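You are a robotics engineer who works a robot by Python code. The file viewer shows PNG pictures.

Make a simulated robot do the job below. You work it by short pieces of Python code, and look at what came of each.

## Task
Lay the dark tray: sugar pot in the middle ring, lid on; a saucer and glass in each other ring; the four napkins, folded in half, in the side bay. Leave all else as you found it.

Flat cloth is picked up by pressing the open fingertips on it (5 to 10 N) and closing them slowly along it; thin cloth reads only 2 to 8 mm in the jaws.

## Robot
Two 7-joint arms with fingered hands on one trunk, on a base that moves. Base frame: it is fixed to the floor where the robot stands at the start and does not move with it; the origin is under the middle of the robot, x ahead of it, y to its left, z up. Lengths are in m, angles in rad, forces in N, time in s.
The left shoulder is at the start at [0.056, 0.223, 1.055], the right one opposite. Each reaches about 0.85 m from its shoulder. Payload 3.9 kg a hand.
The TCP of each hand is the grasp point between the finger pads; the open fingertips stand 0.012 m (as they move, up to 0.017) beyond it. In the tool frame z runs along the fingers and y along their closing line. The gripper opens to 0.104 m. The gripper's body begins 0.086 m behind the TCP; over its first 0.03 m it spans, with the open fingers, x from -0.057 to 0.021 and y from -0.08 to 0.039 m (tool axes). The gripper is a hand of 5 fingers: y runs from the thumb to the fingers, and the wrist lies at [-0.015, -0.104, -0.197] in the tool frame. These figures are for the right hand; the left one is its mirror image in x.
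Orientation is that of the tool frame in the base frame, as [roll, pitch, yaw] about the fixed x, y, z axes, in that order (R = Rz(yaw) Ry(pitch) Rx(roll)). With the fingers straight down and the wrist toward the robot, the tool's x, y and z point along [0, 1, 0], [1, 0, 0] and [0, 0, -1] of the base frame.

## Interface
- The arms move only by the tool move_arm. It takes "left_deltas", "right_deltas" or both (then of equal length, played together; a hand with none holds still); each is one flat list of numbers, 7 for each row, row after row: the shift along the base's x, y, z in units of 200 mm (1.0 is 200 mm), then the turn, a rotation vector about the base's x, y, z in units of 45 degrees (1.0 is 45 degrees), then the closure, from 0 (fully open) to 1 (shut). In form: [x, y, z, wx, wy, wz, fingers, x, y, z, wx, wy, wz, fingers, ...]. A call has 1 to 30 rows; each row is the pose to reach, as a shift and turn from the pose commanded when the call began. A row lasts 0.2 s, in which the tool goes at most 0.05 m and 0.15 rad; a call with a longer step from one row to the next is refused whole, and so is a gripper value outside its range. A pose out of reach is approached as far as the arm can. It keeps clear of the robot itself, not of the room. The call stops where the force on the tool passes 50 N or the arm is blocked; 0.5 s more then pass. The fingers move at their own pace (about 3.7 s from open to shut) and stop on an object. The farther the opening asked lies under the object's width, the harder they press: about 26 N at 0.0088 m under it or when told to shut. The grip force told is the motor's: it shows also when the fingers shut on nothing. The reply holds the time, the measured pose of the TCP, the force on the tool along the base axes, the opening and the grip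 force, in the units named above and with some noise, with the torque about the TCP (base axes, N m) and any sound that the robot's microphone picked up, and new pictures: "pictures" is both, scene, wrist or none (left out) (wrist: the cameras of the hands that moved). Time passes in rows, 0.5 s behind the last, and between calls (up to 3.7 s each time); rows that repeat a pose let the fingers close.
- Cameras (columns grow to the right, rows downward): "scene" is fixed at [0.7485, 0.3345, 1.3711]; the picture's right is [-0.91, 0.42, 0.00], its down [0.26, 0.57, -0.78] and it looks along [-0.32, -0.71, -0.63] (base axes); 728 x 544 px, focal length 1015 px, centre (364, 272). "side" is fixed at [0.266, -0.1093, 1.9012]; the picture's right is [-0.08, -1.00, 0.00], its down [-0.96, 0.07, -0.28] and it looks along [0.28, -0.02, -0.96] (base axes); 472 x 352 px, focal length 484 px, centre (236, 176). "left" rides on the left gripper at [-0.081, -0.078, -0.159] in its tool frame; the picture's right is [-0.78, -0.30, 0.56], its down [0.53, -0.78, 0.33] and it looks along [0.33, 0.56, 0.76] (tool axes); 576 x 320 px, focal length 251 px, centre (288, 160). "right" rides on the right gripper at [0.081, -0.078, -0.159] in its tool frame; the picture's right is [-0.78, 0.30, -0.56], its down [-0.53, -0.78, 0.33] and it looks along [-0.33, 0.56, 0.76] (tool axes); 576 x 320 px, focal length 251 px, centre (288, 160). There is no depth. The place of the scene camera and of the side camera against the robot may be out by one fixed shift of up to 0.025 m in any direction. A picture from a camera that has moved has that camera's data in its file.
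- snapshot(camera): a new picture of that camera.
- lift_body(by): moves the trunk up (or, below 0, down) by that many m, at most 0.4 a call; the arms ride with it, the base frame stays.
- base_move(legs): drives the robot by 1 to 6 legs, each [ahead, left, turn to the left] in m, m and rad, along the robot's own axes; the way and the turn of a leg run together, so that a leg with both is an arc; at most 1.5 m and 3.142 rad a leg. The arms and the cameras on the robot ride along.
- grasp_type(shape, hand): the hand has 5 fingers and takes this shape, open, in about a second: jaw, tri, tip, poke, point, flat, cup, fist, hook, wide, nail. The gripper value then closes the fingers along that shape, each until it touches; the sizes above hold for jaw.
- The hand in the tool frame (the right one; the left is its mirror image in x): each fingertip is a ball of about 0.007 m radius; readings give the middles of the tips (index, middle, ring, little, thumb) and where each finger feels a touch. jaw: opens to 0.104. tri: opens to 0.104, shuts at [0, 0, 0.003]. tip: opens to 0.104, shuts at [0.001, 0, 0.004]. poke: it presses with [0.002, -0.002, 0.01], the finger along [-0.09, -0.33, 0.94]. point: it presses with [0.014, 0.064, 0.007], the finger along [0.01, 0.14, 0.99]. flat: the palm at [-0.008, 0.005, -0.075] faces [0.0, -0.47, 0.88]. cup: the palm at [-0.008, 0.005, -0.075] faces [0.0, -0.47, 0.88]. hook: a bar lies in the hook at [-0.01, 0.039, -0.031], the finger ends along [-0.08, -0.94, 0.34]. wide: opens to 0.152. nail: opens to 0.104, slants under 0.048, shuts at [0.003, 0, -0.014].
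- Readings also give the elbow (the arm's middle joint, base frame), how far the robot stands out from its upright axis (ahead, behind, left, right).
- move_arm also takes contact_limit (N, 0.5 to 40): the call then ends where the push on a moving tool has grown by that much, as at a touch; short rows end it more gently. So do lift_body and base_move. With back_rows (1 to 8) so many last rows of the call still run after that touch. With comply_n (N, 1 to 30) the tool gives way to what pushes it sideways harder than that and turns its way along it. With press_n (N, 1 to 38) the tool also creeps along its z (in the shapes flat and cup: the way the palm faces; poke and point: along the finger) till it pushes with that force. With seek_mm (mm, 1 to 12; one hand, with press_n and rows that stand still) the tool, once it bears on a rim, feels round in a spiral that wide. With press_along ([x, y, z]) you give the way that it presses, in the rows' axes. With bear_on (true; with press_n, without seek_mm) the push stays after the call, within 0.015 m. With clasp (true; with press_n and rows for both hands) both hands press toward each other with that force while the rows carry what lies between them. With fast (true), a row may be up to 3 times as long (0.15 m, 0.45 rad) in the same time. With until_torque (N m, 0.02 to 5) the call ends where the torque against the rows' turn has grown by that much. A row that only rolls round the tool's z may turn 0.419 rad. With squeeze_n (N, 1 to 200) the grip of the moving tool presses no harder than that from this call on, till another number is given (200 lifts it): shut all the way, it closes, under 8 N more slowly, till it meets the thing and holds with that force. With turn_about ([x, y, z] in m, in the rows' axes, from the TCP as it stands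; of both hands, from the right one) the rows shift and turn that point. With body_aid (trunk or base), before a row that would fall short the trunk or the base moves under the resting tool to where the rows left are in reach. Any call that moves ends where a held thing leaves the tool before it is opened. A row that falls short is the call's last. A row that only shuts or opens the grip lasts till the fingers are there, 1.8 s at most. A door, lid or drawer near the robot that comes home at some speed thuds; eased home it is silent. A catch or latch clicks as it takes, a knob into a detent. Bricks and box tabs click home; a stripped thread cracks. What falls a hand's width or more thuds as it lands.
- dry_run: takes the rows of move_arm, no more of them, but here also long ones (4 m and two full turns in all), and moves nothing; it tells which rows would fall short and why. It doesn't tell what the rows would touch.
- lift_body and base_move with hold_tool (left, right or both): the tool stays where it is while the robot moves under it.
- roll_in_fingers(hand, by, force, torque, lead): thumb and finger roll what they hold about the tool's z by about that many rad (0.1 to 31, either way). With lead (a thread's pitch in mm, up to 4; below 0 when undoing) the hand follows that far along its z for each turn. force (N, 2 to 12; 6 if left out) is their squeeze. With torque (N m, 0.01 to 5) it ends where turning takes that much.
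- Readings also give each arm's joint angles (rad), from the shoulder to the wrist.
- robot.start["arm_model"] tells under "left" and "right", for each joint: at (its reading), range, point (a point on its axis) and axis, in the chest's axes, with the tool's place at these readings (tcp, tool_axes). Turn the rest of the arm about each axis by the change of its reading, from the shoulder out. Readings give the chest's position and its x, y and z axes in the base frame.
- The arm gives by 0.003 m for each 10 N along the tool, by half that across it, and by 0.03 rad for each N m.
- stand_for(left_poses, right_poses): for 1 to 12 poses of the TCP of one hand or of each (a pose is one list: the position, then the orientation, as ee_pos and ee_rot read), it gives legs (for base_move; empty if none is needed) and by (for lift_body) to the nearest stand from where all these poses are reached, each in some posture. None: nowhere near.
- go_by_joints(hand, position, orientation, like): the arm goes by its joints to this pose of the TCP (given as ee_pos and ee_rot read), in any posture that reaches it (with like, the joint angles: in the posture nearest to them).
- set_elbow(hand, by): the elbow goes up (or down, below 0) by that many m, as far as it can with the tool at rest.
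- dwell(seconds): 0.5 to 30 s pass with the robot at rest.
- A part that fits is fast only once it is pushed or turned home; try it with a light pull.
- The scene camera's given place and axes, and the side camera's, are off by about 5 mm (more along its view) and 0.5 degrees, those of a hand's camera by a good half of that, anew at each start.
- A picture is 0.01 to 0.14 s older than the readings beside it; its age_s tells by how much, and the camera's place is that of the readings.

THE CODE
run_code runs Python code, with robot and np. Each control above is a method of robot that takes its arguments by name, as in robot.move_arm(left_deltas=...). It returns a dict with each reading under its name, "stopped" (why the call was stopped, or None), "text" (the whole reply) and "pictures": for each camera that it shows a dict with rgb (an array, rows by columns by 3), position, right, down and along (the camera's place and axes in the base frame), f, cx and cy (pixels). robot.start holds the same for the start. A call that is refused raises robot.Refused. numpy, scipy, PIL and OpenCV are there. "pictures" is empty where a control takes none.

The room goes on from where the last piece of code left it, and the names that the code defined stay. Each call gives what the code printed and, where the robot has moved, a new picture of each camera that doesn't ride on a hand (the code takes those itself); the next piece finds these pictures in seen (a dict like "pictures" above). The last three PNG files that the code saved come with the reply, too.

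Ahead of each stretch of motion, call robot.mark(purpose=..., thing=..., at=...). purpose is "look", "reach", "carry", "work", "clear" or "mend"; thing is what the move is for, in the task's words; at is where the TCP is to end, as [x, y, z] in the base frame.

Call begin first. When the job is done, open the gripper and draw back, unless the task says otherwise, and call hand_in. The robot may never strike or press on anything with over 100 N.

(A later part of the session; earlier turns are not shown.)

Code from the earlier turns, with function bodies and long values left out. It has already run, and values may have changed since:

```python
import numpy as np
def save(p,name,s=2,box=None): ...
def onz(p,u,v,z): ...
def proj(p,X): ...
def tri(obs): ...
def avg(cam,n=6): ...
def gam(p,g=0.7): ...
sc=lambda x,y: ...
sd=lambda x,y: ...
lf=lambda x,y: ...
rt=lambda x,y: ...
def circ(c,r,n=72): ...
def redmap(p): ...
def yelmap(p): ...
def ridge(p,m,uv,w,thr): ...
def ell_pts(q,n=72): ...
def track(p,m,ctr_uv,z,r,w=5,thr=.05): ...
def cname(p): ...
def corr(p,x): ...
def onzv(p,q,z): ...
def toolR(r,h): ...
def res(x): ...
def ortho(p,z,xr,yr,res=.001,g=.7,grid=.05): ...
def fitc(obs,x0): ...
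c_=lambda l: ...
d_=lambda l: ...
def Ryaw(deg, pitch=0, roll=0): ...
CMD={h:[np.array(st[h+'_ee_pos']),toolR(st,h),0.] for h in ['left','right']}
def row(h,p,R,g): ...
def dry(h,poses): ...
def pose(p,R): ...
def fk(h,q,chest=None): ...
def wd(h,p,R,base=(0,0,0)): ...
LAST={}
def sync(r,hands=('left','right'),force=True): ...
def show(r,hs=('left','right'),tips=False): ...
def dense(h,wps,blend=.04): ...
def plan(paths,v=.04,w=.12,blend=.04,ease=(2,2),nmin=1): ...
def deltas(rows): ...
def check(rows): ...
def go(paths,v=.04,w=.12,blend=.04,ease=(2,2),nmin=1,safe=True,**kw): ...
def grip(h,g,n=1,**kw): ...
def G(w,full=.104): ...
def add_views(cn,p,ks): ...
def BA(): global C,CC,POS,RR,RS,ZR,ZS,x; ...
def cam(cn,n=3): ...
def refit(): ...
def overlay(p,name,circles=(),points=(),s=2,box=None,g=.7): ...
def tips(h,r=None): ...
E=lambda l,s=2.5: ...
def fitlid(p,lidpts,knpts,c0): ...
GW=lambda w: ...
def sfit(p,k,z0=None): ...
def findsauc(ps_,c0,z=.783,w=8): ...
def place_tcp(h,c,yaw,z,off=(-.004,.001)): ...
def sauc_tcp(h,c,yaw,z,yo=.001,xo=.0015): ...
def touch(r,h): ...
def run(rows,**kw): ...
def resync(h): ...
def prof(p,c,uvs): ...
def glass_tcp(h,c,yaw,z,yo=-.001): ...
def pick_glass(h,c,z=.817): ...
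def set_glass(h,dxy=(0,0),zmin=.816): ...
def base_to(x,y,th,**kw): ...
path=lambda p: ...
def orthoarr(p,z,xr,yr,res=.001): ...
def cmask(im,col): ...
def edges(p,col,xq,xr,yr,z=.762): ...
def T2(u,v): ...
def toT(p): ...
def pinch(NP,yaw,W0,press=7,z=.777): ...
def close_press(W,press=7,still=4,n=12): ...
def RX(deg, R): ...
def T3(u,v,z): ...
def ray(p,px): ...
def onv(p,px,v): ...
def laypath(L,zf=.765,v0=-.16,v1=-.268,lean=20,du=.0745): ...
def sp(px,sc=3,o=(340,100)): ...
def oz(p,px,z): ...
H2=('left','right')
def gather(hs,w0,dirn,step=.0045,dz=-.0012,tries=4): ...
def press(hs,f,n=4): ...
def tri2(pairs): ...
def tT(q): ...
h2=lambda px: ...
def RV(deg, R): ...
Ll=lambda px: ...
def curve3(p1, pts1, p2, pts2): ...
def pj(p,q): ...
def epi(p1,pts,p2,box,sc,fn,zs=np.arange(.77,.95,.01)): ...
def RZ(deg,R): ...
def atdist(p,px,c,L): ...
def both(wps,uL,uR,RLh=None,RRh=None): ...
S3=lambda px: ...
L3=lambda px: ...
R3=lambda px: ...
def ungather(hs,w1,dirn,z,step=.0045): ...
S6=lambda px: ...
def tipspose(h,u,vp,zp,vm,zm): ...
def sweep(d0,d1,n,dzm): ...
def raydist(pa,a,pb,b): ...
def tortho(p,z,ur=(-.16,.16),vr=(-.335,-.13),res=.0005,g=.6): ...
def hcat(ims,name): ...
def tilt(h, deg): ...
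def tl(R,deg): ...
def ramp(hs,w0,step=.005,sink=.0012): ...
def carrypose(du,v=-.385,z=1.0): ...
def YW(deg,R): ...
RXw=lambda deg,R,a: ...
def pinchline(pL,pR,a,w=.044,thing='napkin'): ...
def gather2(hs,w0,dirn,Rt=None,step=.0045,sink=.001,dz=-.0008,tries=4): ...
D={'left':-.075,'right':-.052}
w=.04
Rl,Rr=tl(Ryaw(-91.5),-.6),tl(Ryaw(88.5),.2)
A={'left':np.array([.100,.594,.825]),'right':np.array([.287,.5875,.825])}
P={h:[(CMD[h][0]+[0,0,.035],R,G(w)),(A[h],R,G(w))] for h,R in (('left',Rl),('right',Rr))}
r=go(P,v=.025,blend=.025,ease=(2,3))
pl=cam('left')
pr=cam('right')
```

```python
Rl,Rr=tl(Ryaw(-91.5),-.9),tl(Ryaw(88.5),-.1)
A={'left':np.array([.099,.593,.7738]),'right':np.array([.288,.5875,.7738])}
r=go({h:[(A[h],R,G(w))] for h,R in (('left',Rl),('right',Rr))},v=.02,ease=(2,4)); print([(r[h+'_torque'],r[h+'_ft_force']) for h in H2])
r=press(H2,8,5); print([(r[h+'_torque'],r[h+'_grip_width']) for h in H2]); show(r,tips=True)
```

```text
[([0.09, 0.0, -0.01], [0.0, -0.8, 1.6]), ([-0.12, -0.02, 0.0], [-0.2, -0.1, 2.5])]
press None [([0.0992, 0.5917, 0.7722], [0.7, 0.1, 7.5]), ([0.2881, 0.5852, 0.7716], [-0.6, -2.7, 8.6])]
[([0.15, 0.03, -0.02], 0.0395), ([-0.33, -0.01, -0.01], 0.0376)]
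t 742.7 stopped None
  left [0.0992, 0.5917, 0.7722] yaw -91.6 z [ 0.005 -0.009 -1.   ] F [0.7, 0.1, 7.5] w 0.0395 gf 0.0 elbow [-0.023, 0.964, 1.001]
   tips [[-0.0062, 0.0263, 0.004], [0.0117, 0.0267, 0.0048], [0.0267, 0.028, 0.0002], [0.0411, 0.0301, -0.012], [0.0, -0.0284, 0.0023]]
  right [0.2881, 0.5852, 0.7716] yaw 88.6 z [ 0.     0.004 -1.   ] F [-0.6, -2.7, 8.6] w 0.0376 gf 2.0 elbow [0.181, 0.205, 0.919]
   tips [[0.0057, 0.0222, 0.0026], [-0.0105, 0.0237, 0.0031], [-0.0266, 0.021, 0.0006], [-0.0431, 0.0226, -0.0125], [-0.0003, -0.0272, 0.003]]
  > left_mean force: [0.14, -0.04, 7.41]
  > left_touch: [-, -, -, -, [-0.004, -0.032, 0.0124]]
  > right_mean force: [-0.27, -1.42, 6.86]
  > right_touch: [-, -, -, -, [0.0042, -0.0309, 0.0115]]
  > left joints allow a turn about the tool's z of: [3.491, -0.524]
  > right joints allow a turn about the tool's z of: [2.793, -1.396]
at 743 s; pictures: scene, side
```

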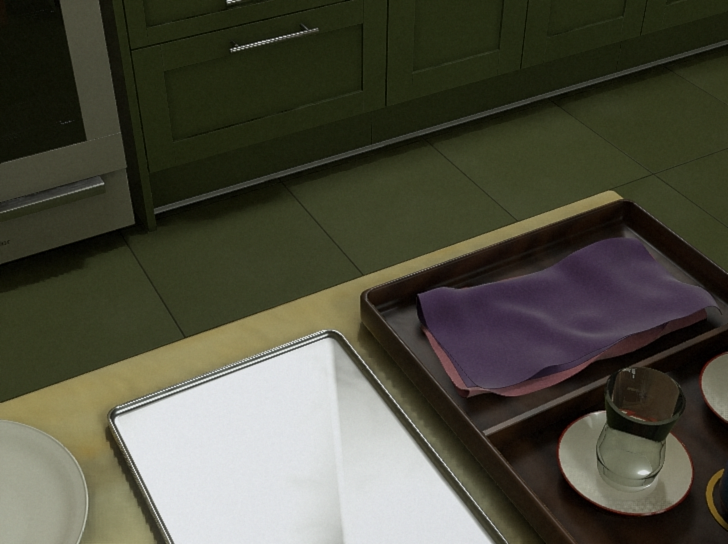

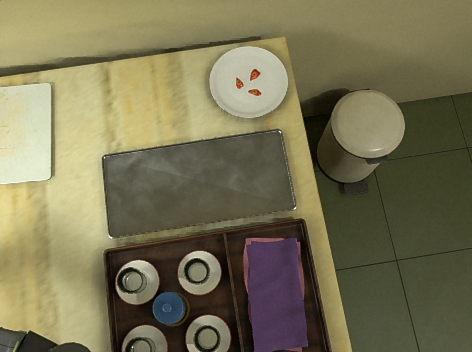

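```python
robot.mark(purpose='work',thing='teal napkin',at=[.288,.57,.772])
tgt={'left':tl(Ryaw(-91.5),-.65),'right':tl(Ryaw(88.5),.9)}
r=run({h:[(CMD[h][0]+([0,.001,0] if h=='right' else [0,0,0]),tgt[h],CMD[h][2])]*4 for h in H2},press_n=6)
print([(r[h+'_torque'],r[h+'_ft_force'],r[h+'_ee_pos']) for h in H2]); show(r,tips=True)
```

```text
[([0.23, 0.01, -0.03], [0.0, -0.3, 7.5], [0.0995, 0.5927, 0.7721]), ([-0.02, -0.03, -0.01], [-0.6, -1.5, 5.9], [0.288, 0.5876, 0.7717])]
t 744.0 stopped None
  left [0.0995, 0.5927, 0.7721] yaw -91.6 z [ 0.004 -0.007 -1.   ] F [0.0, -0.3, 7.5] w 0.0403 gf 0.0 elbow [-0.023, 0.964, 1.001]
   tips [[-0.0058, 0.0284, 0.0038], [0.0117, 0.0267, 0.0048], [0.0267, 0.028, 0.0002], [0.0411, 0.0301, -0.012], [0.0, -0.0284, 0.0023]]
  right [0.288, 0.5876, 0.7717] yaw 88.6 z [ 0.005 -0.006 -1.   ] F [-0.6, -1.5, 5.9] w 0.035 gf 0.1 elbow [0.182, 0.208, 0.92]
   tips [[0.0058, 0.0208, 0.003], [-0.0111, 0.0229, 0.0021], [-0.0277, 0.0184, 0.0002], [-0.0423, 0.0199, -0.0121], [-0.0003, -0.0272, 0.003]]
  > left_mean force: [-0.39, -0.33, 6.15]
  > left_touch: [-, -, -, -, [-0.004, -0.0316, 0.0118]]
  > right_mean force: [-0.59, -1.57, 5.84]
  > left joints allow a turn about the tool's z of: [3.491, -0.349]
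  > right joints allow a turn about the tool's z of: [2.793, -1.396]
at 744 s; pictures: scene, side
```

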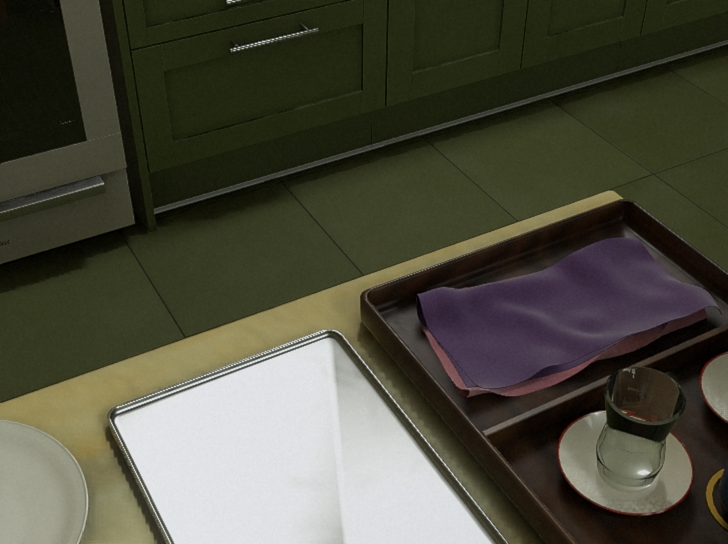

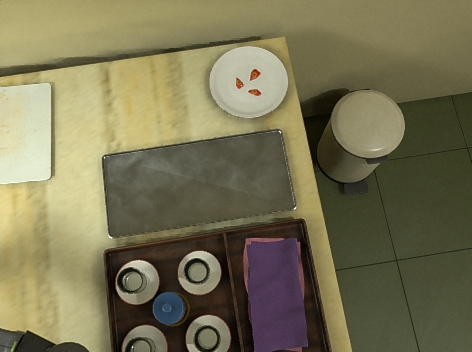

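```python
def gather3(hs,w0,Rt,step=.0042,sink=.0003,dz=-.001,tries=3):
    """thumbs stand still, the fingers sweep"""
    p0={h:CMD[h][0].copy() for h in hs}; w=dict(w0)
    for t in range(tries):
        n=max(1,int(np.ceil(max(w.values())/step))); rows={}
        for h in hs:
            ws=list(np.linspace(w[h],0,n+1)[1:])+[0]*2; R=Rt[h]; d=-R[:2,1]
            rows[h]=[(np.r_[p0[h][:2]+d*((w0[h]-max(x,.005))/2+.00015*max(0,i-n+2)),CMD[h][0][2]+(-sink*min(1,(i+1)/4) if t==0 else dz)],R,G(x)) for i,x in enumerate(ws)]
        r=run(rows); print('gather',r['stopped'],[(r[h+'_grip_width'],r[h+'_gripper_force'],r[h+'_ft_force'][2],r[h+'_torque'][0]) for h in hs])
        if not r['stopped']: break
        w={h:max(r[h+'_grip_width']-.002,0) for h in hs}
        for h in hs: CMD[h][0]=np.array(r[h+'_ee_pos'])
    return r
r=gather3(H2,{'left':.04,'right':.038},{'left':tl(Ryaw(-91.5),.1),'right':tl(Ryaw(88.5),.9)})
show(r,tips=True)
pl=cam('left'); pr=cam('right')
save(gam(pl,.7),'a.png',2); save(gam(pr,.7),'b.png',2)
hcat([ortho(pl,.762,(.03,.38),(.42,.75),.0006),ortho(pr,.762,(.03,.38),(.42,.75),.0006)],'c.png')
```

```text
gather None [(0.0, 26.4, 7.1, 0.02), (0.0011, 26.3, 5.7, 0.0)]
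t 747.9 stopped None
  left [0.0986, 0.609, 0.7721] yaw -91.5 z [-0.    -0.002 -1.   ] F [-2.1, -2.5, 7.1] w 0.0 gf 26.4 elbow [-0.038, 0.971, 1.006]
   tips [[-0.0067, 0.0029, 0.0036], [0.0121, -0.0014, 0.0044], [0.0275, -0.001, 0.0002], [0.043, 0.0013, -0.012], [0.002, 0.0085, -0.0006]]
  right [0.287, 0.5715, 0.7718] yaw 88.7 z [ 0.007 -0.004 -1.   ] F [-0.5, 0.4, 5.7] w 0.0011 gf 26.3 elbow [0.18, 0.192, 0.918]
   tips [[0.0063, 0.0056, 0.0032], [-0.011, 0.008, 0.004], [-0.0272, 0.0026, 0.0014], [-0.0427, 0.0034, -0.0124], [-0.0008, 0.0034, -0.0015]]
  > left joints allow a turn about the tool's z of: [3.491, -0.524]
  > right joints allow a turn about the tool's z of: [2.967, -1.571]
at 752 s; pictures: scene, side, a.png, b.png, c.png
```

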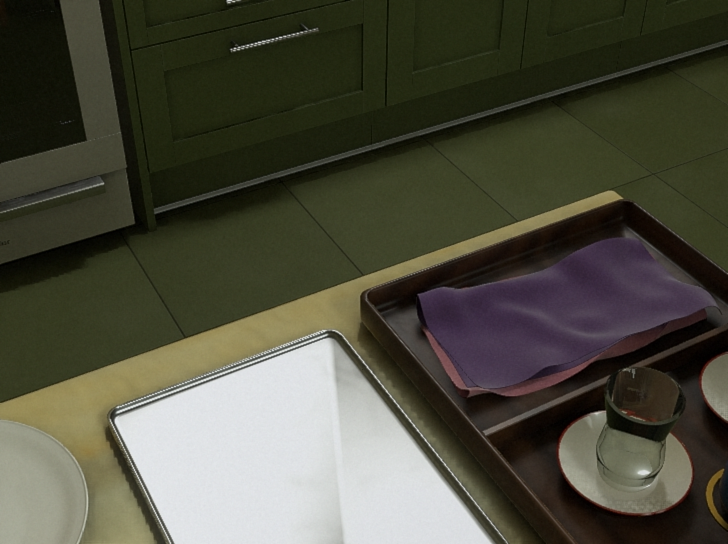

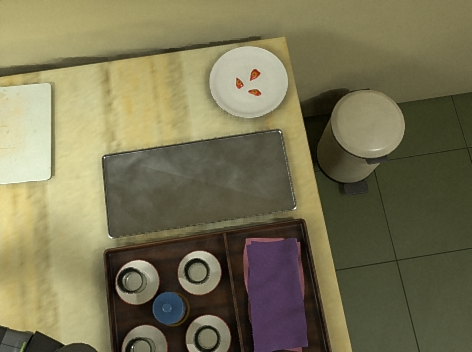

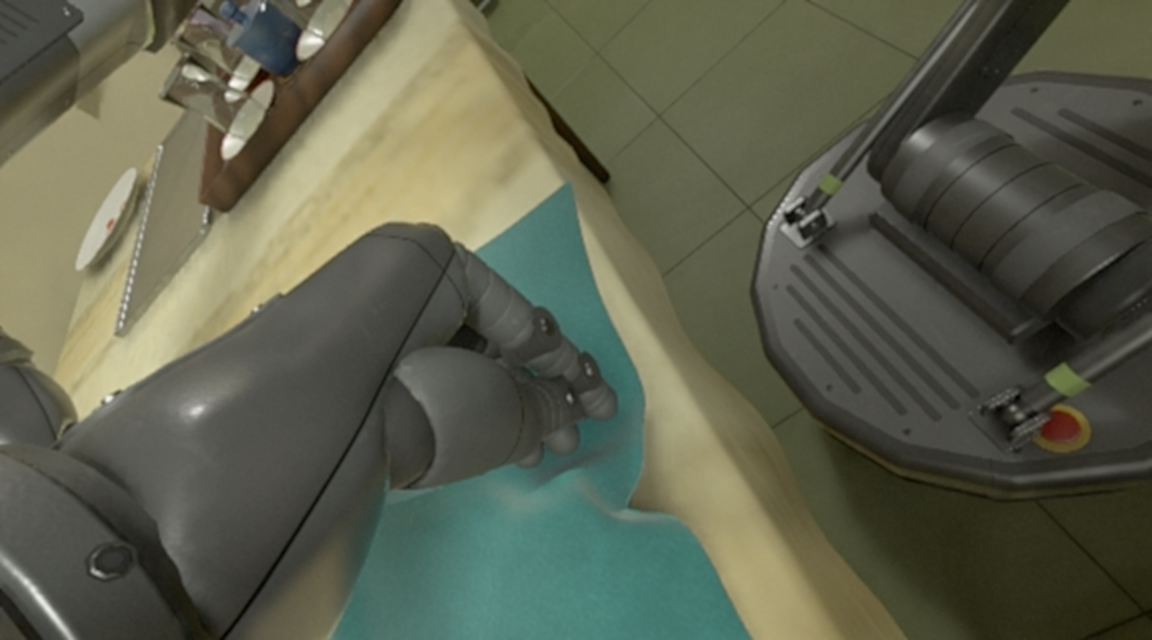

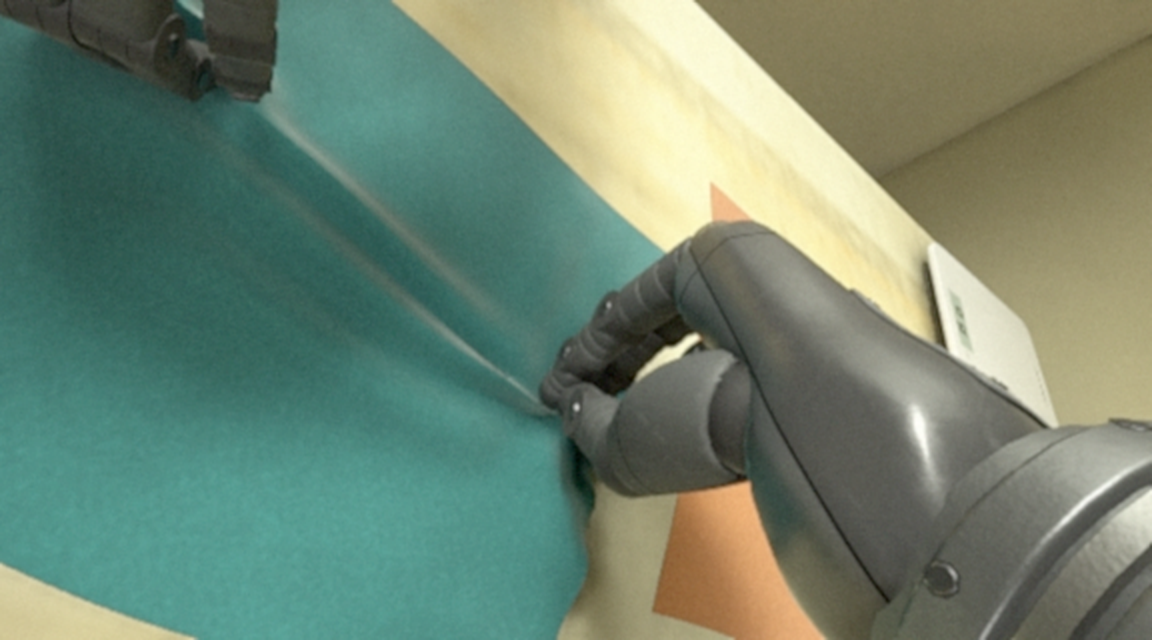

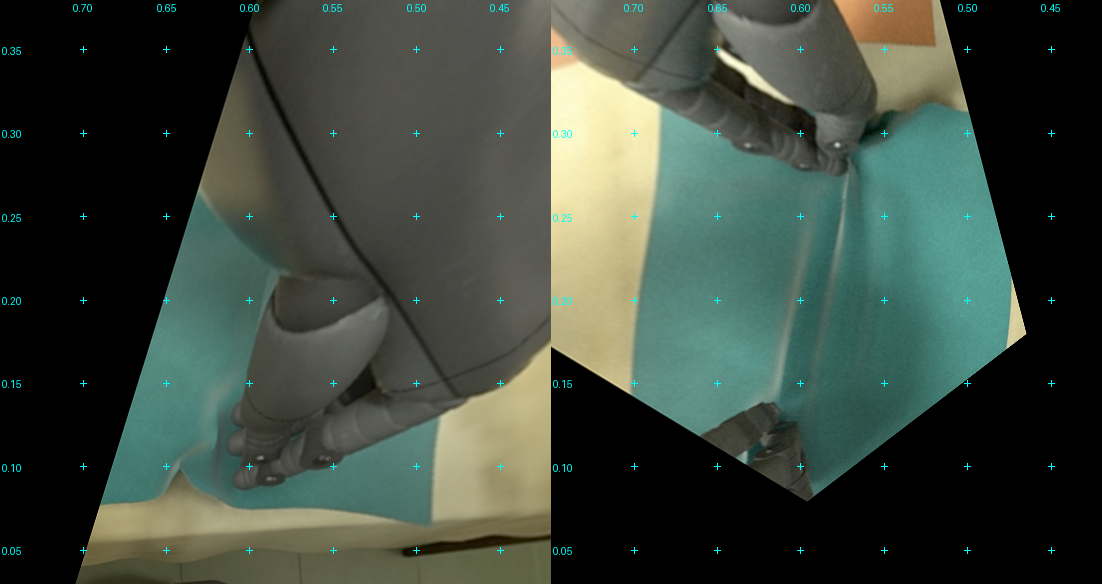

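```python
robot.mark(purpose='mend',thing='teal napkin',at=[.287,.5715,.797])
for h in H2: CMD[h][0]=np.array(LAST['r'][h+'_ee_pos'])-[0,0,.002]
pl_,pr_=CMD['left'][0].copy(),CMD['right'][0].copy()
P={'left':[(pl_+[0,0,.016],CMD['left'][1],1),(np.array([.10,.56,.805]),tl(Ryaw(-90),3),G(.045))],
   'right':[(pr_+[0,0,.027],CMD['right'][1],1)]}
r=go(P,v=.012,blend=.012,ease=(2,2)); show(r,tips=True)
pl=cam('left'); pr=cam('right')
save(gam(pl,.7),'a.png',2); save(gam(pr,.7),'b.png',2)
hcat([ortho(pl,.762,(.03,.38),(.42,.75),.0006),ortho(pr,.762,(.03,.38),(.42,.75),.0006)],'c.png')
```

```text
t 755.5 stopped None
  left [0.1012, 0.5616, 0.8044] yaw -90.2 z [ 0.005  0.053 -0.999] F [-0.6, -0.7, -0.5] w 0.0422 gf 0.0 elbow [0.02, 0.943, 1.006]
   tips [[-0.0054, 0.0298, 0.0043], [0.0107, 0.0291, 0.0033], [0.0277, 0.0292, 0.0009], [0.0424, 0.0322, -0.0117], [-0.0002, -0.0299, 0.0026]]
  right [0.2874, 0.5704, 0.7952] yaw 88.6 z [ 0.005 -0.007 -1.   ] F [-0.6, 0.2, -1.2] w 0.0011 gf 25.8 elbow [0.185, 0.192, 0.929]
   tips [[0.0063, 0.0056, 0.0032], [-0.011, 0.008, 0.004], [-0.0272, 0.0026, 0.0014], [-0.0427, 0.0034, -0.0124], [-0.0008, 0.0034, -0.0015]]
  > left joints allow a turn about the tool's z of: [3.491, -0.349]
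  > right joints allow a turn about the tool's z of: [2.967, -1.571]
at 755 s; pictures: scene, side, a.png, b.png, c.png
```

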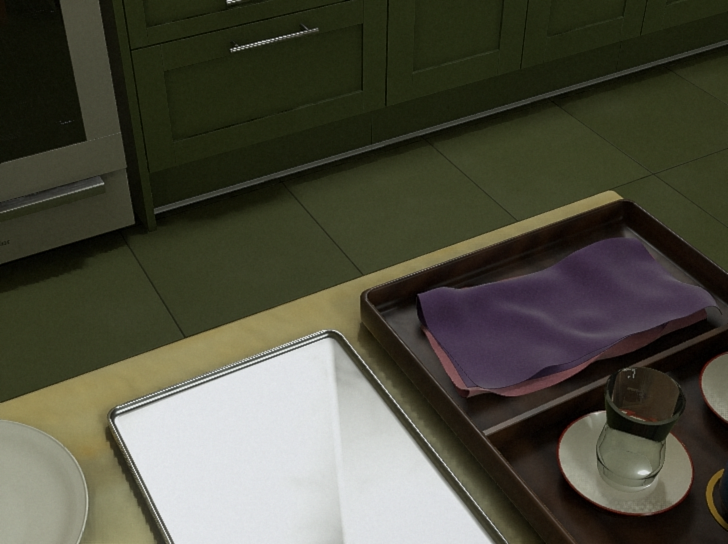

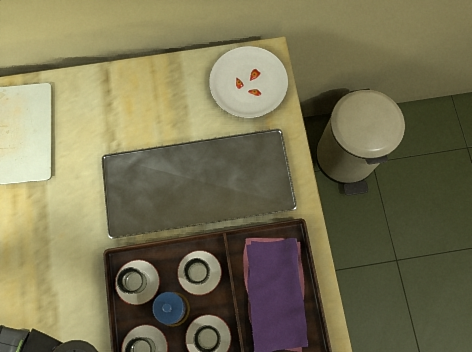

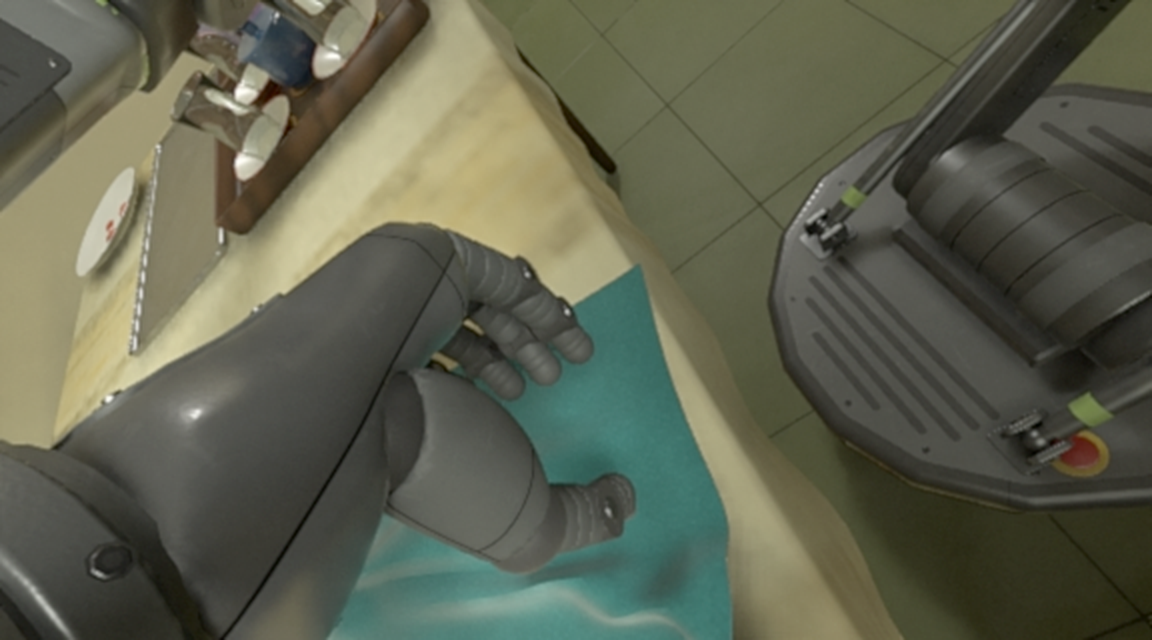

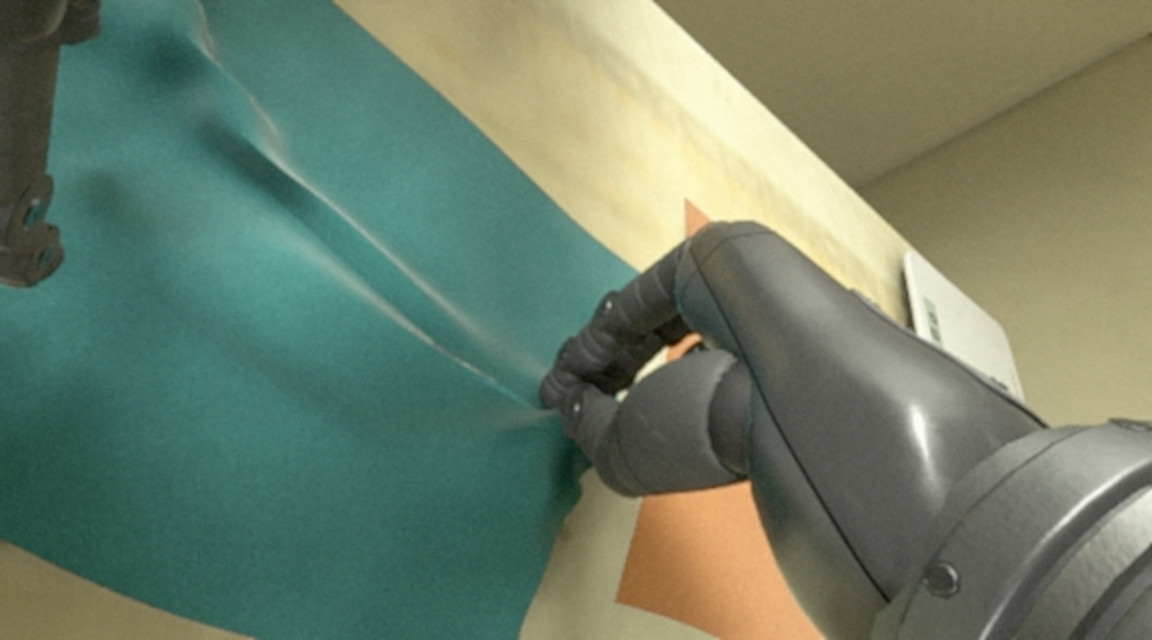

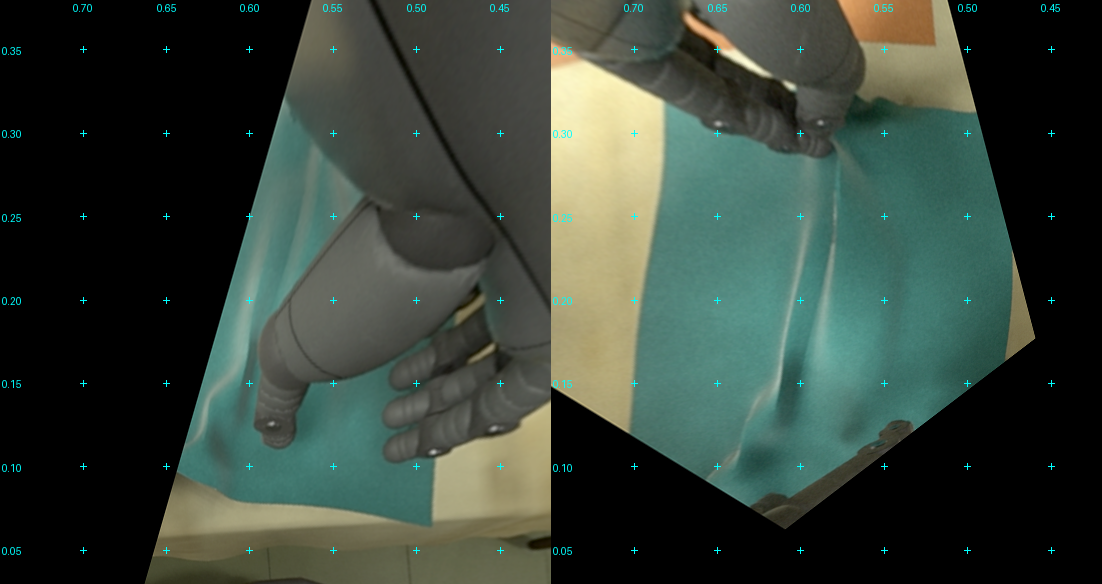

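```python
resync('left')
robot.mark(purpose='mend',thing='teal napkin',at=[.10,.515,.774])
Rl=tl(Ryaw(-90),4)
r=go({'left':[(np.array([.10,.556,.7745]),Rl,G(.045))]},v=.015,ease=(1,3))
r=go({'left':[(CMD['left'][0]+[-.002,-.042,0],Rl,G(.045))]},v=.008,ease=(3,2),press_n=3); show(r,['left'])
r=go({'left':[(CMD['left'][0]+[0,0,.03],Rl,G(.055)),(np.array([.10,.57,.825]),tl(Ryaw(-90),0),G(.062))]},v=.02,blend=.02); show(r,['left'],tips=True); print(r['left_torque'])
pl=cam('left'); pr=cam('right')
save(gam(pl,.7),'a.png',2); save(gam(pr,.7),'b.png',2)
hcat([ortho(pl,.762,(.03,.38),(.42,.75),.0006),ortho(pr,.762,(.03,.38),(.42,.75),.0006)],'c.png')
```

```text
t 758.4 stopped None
  left [0.0982, 0.514, 0.7743] yaw -90.0 z [-0.003  0.065 -0.998] F [0.2, 2.1, 5.1] w 0.0445 gf 0.1 elbow [0.064, 0.903, 0.981]
  > left joints allow a turn about the tool's z of: [3.491, -0.524]
t 760.3 stopped None
  left [0.1005, 0.5698, 0.8225] yaw -89.9 z [-0.     0.004 -1.   ] F [0.0, -0.9, -0.8] w 0.0616 gf 0.0 elbow [0.002, 0.954, 1.011]
   tips [[-0.0058, 0.0381, 0.0042], [0.0105, 0.0381, 0.0037], [0.0277, 0.038, 0.0004], [0.0422, 0.0408, -0.0117], [0.0007, -0.0399, 0.0031]]
  > left joints allow a turn about the tool's z of: [3.491, -0.175]
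[0.07, -0.01, -0.02]
at 760 s; pictures: scene, side, a.png, b.png, c.png
```

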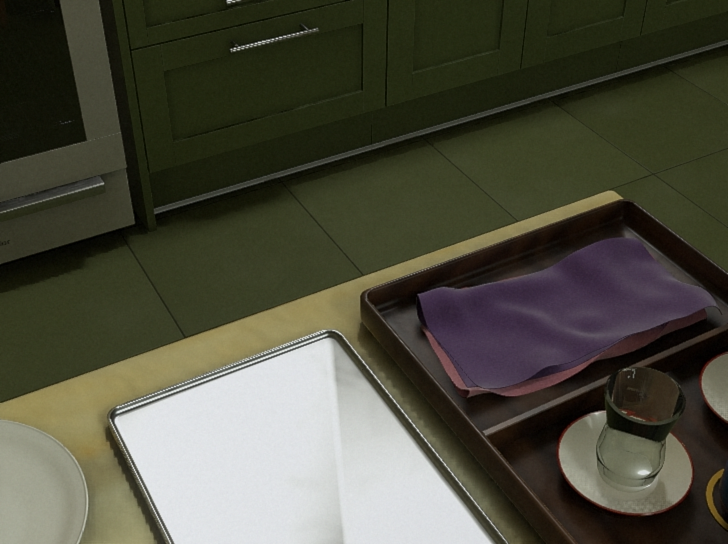

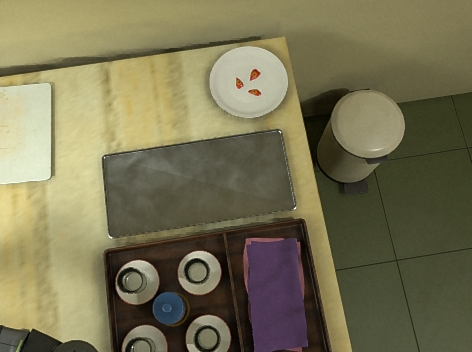

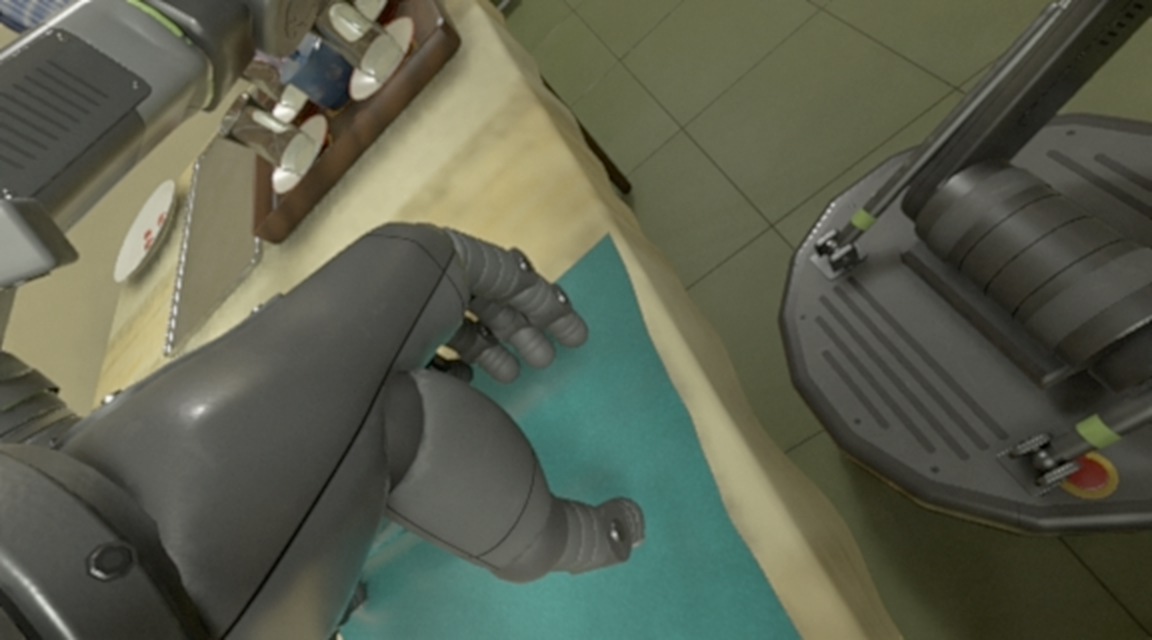

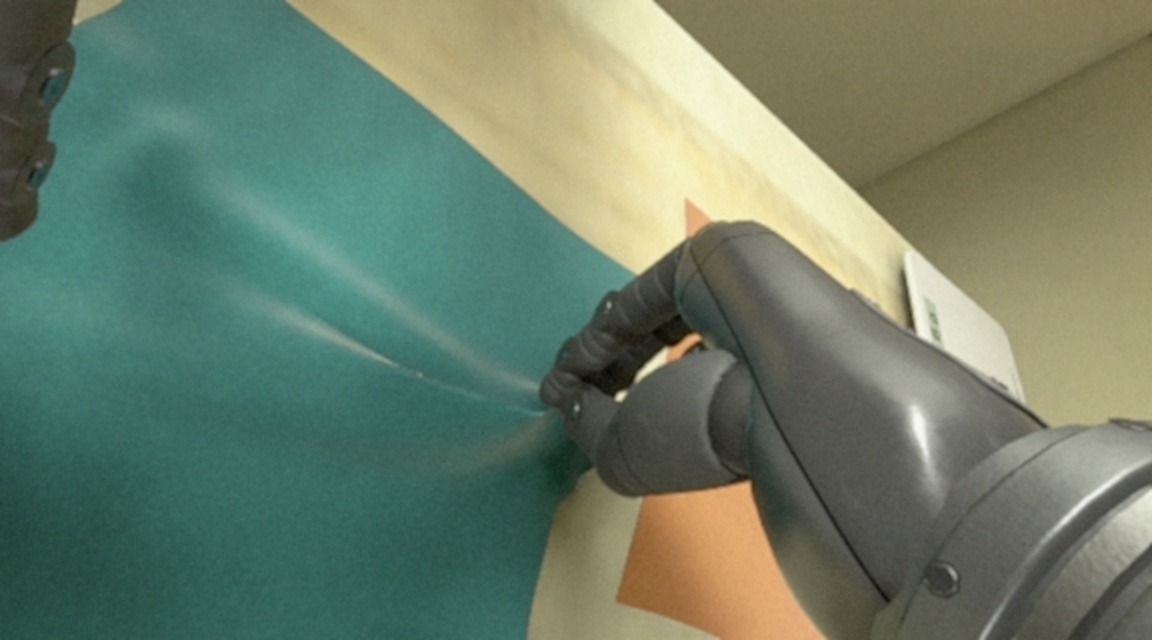

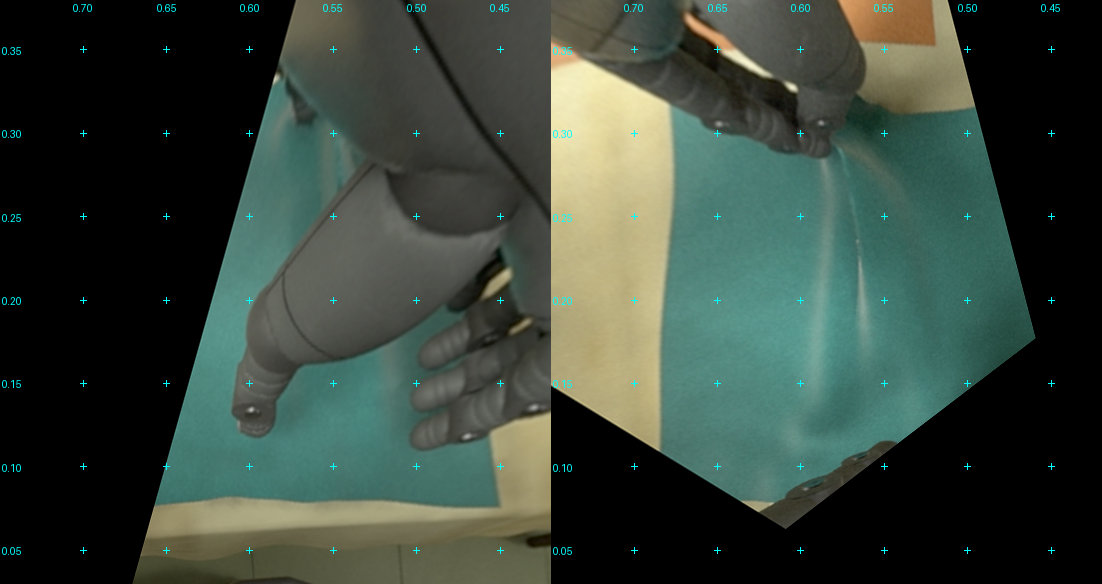

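```python
robot.mark(purpose='reach',thing='teal napkin',at=[.103,.569,.772])
Rl=tl(Ryaw(-90),-.3); w=.062
r=go({'left':[(np.array([.103,.569,.7742]),Rl,G(w))]},v=.02,ease=(2,4)); print(r['left_torque'],r['left_ft_force'])
r=press(['left'],6,4); print(r['left_torque']); show(r,['left'],tips=True)
```

```text
[0.07, -0.05, 0.0] [-1.2, -0.5, 1.5]
press None [([0.1029, 0.5689, 0.7719], [-0.2, -0.9, 7.0])]
[0.27, -0.05, 0.06]
t 762.4 stopped None
  left [0.1029, 0.5689, 0.7719] yaw -89.9 z [-0.004 -0.004 -1.   ] F [-0.2, -0.9, 7.0] w 0.0612 gf 0.0 elbow [-0.001, 0.951, 0.992]
   tips [[-0.006, 0.0384, 0.0032], [0.0105, 0.0381, 0.0037], [0.0277, 0.038, 0.0004], [0.0422, 0.0408, -0.0117], [0.0007, -0.0399, 0.0031]]
  > left_mean force: [-0.42, -0.75, 5.38]
  > right_mean force: [-0.29, 0.2, -0.97]
  > left joints allow a turn about the tool's z of: [3.491, -0.349]
at 762 s; pictures: scene, side
```

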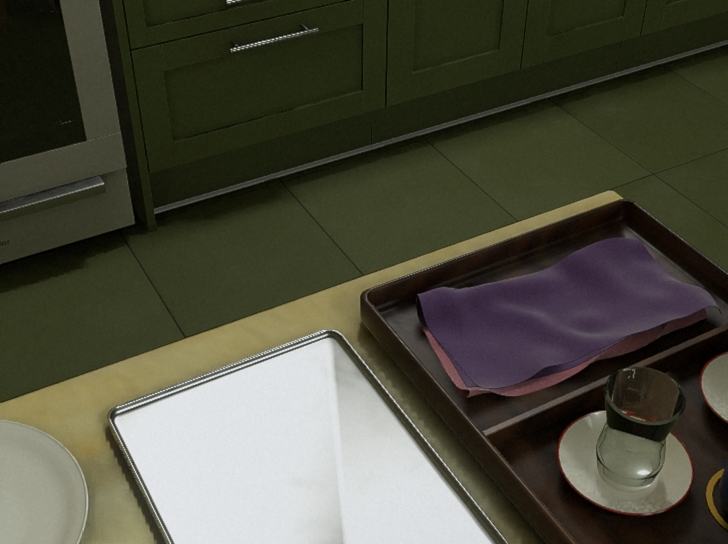

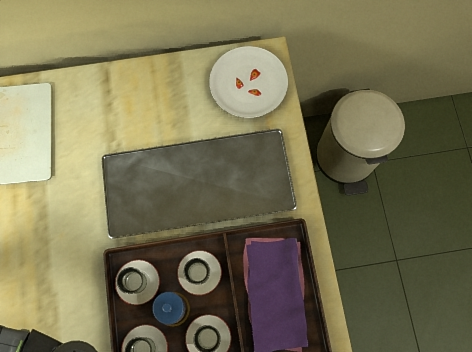

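```python
robot.mark(purpose='work',thing='teal napkin',at=[.103,.569,.772])
def slowclose(hs,w0,w1,Rt,step=.0033,per=2,dz=0.):
    n=int(round((w0-w1)/step)); ws=np.repeat(np.linspace(w0,w1,n+1)[1:],per); N=len(ws)
    rows={h:[(CMD[h][0]+[.00004*(i+1),0,dz*(i+1)/N],Rt[h],G(max(x,0))) for i,x in enumerate(ws)] for h in hs}
    r=run(rows); print('close',r['stopped'],[(r[h+'_grip_width'],r[h+'_gripper_force'],r[h+'_ft_force'],r[h+'_torque']) for h in hs]); return r
r=slowclose(['left'],.062,.042,{'left':tl(Ryaw(-90),.0)}); show(r,['left'],tips=True)
pl=cam('left'); pr=cam('right')
save(gam(pl,.7),'a.png',2); save(gam(pr,.7),'b.png',2)
hcat([ortho(pl,.762,(.03,.38),(.42,.75),.0006),ortho(pr,.762,(.03,.38),(.42,.75),.0006)],'c.png')
```

```text
close None [(0.035, 1.9, [-0.4, -2.5, 4.9], [-0.1, -0.01, 0.01])]
t 766.6 stopped None
  left [0.1033, 0.568, 0.7719] yaw -89.8 z [-0.003 -0.004 -1.   ] F [-0.4, -2.5, 4.9] w 0.035 gf 1.9 elbow [-0.0, 0.951, 0.992]
   tips [[-0.0063, 0.0266, 0.004], [0.0109, 0.0245, 0.0027], [0.028, 0.0215, 0.0005], [0.043, 0.0244, -0.0118], [-0.0004, -0.0185, 0.0019]]
  > left joints allow a turn about the tool's z of: [3.491, -0.349]
at 767 s; pictures: scene, side, a.png, b.png, c.png
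```

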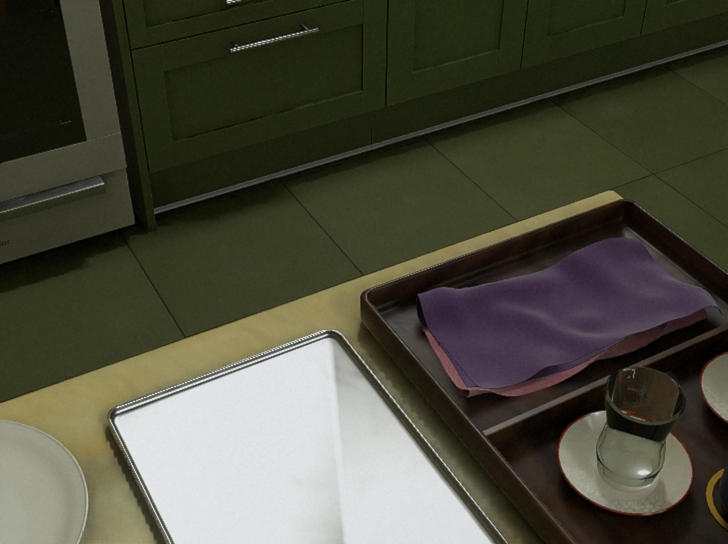

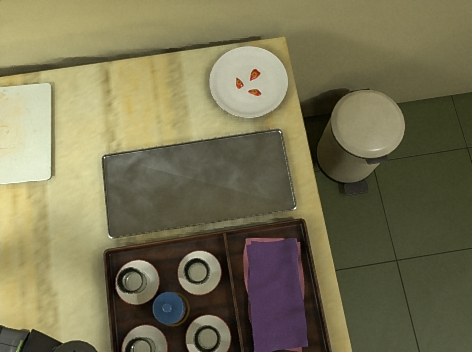

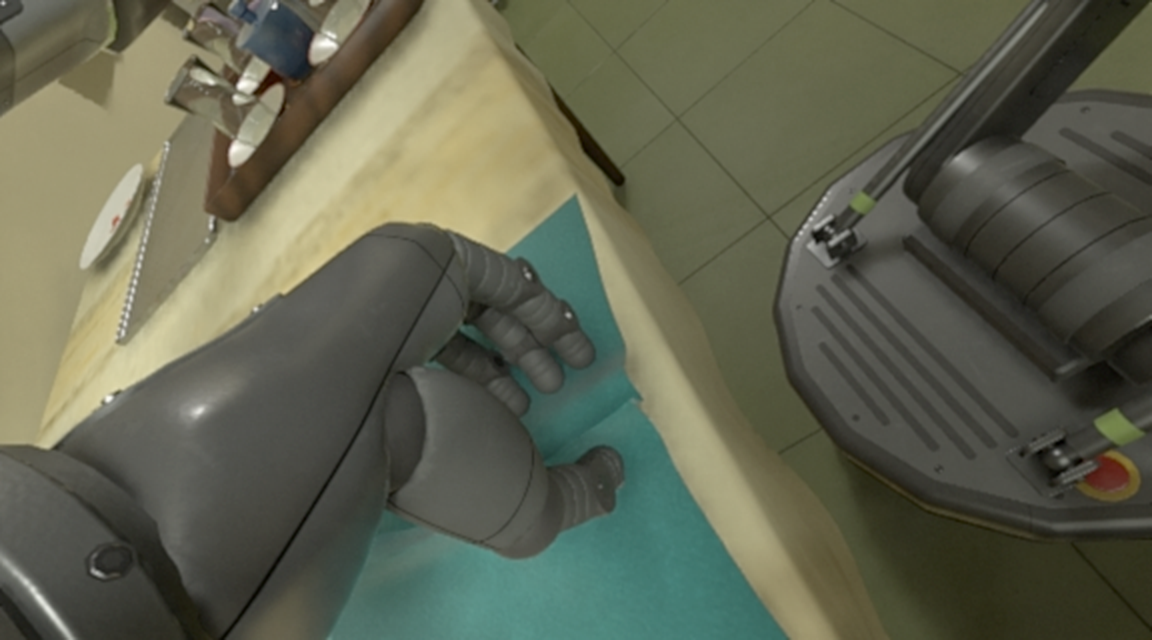

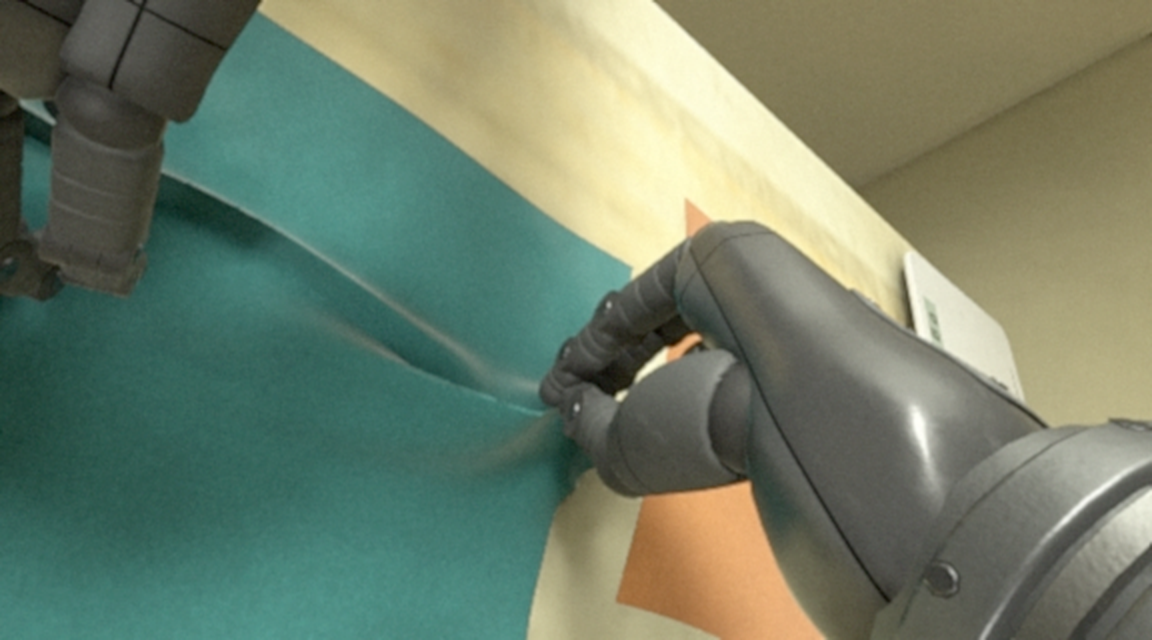

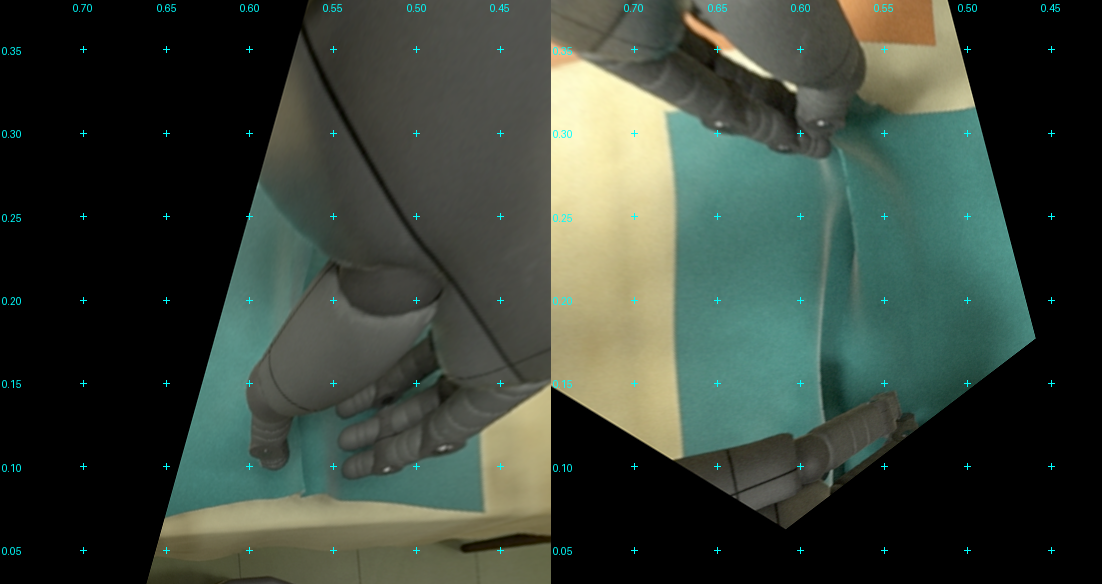

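```python
Rt={'left':tl(Ryaw(-90),-.3)}
ws=list(np.repeat([.0385,.035,.0315,.028,.0245,.021,.0175,.014],2))+[.01,.005,0,0,0]; N=len(ws)
r=run({'left':[(CMD['left'][0]+[.00004*(i+1),0,0],Rt['left'],G(x)) for i,x in enumerate(ws)]}); show(r,['left'],tips=True); print(r['left_torque'])
pl=cam('left'); pr=cam('right')
save(gam(pl,.7),'a.png',2); save(gam(pr,.7),'b.png',2)
hcat([ortho(pl,.762,(.03,.38),(.42,.75),.0006),ortho(pr,.762,(.03,.38),(.42,.75),.0006)],'c.png')
```

```text
t 772.2 stopped None
  left [0.105, 0.5688, 0.7716] yaw -89.8 z [-0.002 -0.007 -1.   ] F [1.2, -0.3, 5.5] w 0.0087 gf 26.2 elbow [-0.001, 0.951, 0.991]
   tips [[-0.006, 0.0146, 0.0032], [0.0112, 0.0101, 0.0028], [0.0267, 0.0092, 0.0006], [0.042, 0.0105, -0.0121], [-0.0021, -0.0003, 0.0007]]
  > left_mean force: [-0.26, 0.11, 5.4]
  > right_mean force: [-0.27, 0.25, -1.07]
  > left joints allow a turn about the tool's z of: [3.491, -0.524]
[0.05, -0.01, -0.03]
at 772 s; pictures: scene, side, a.png, b.png, c.png
```

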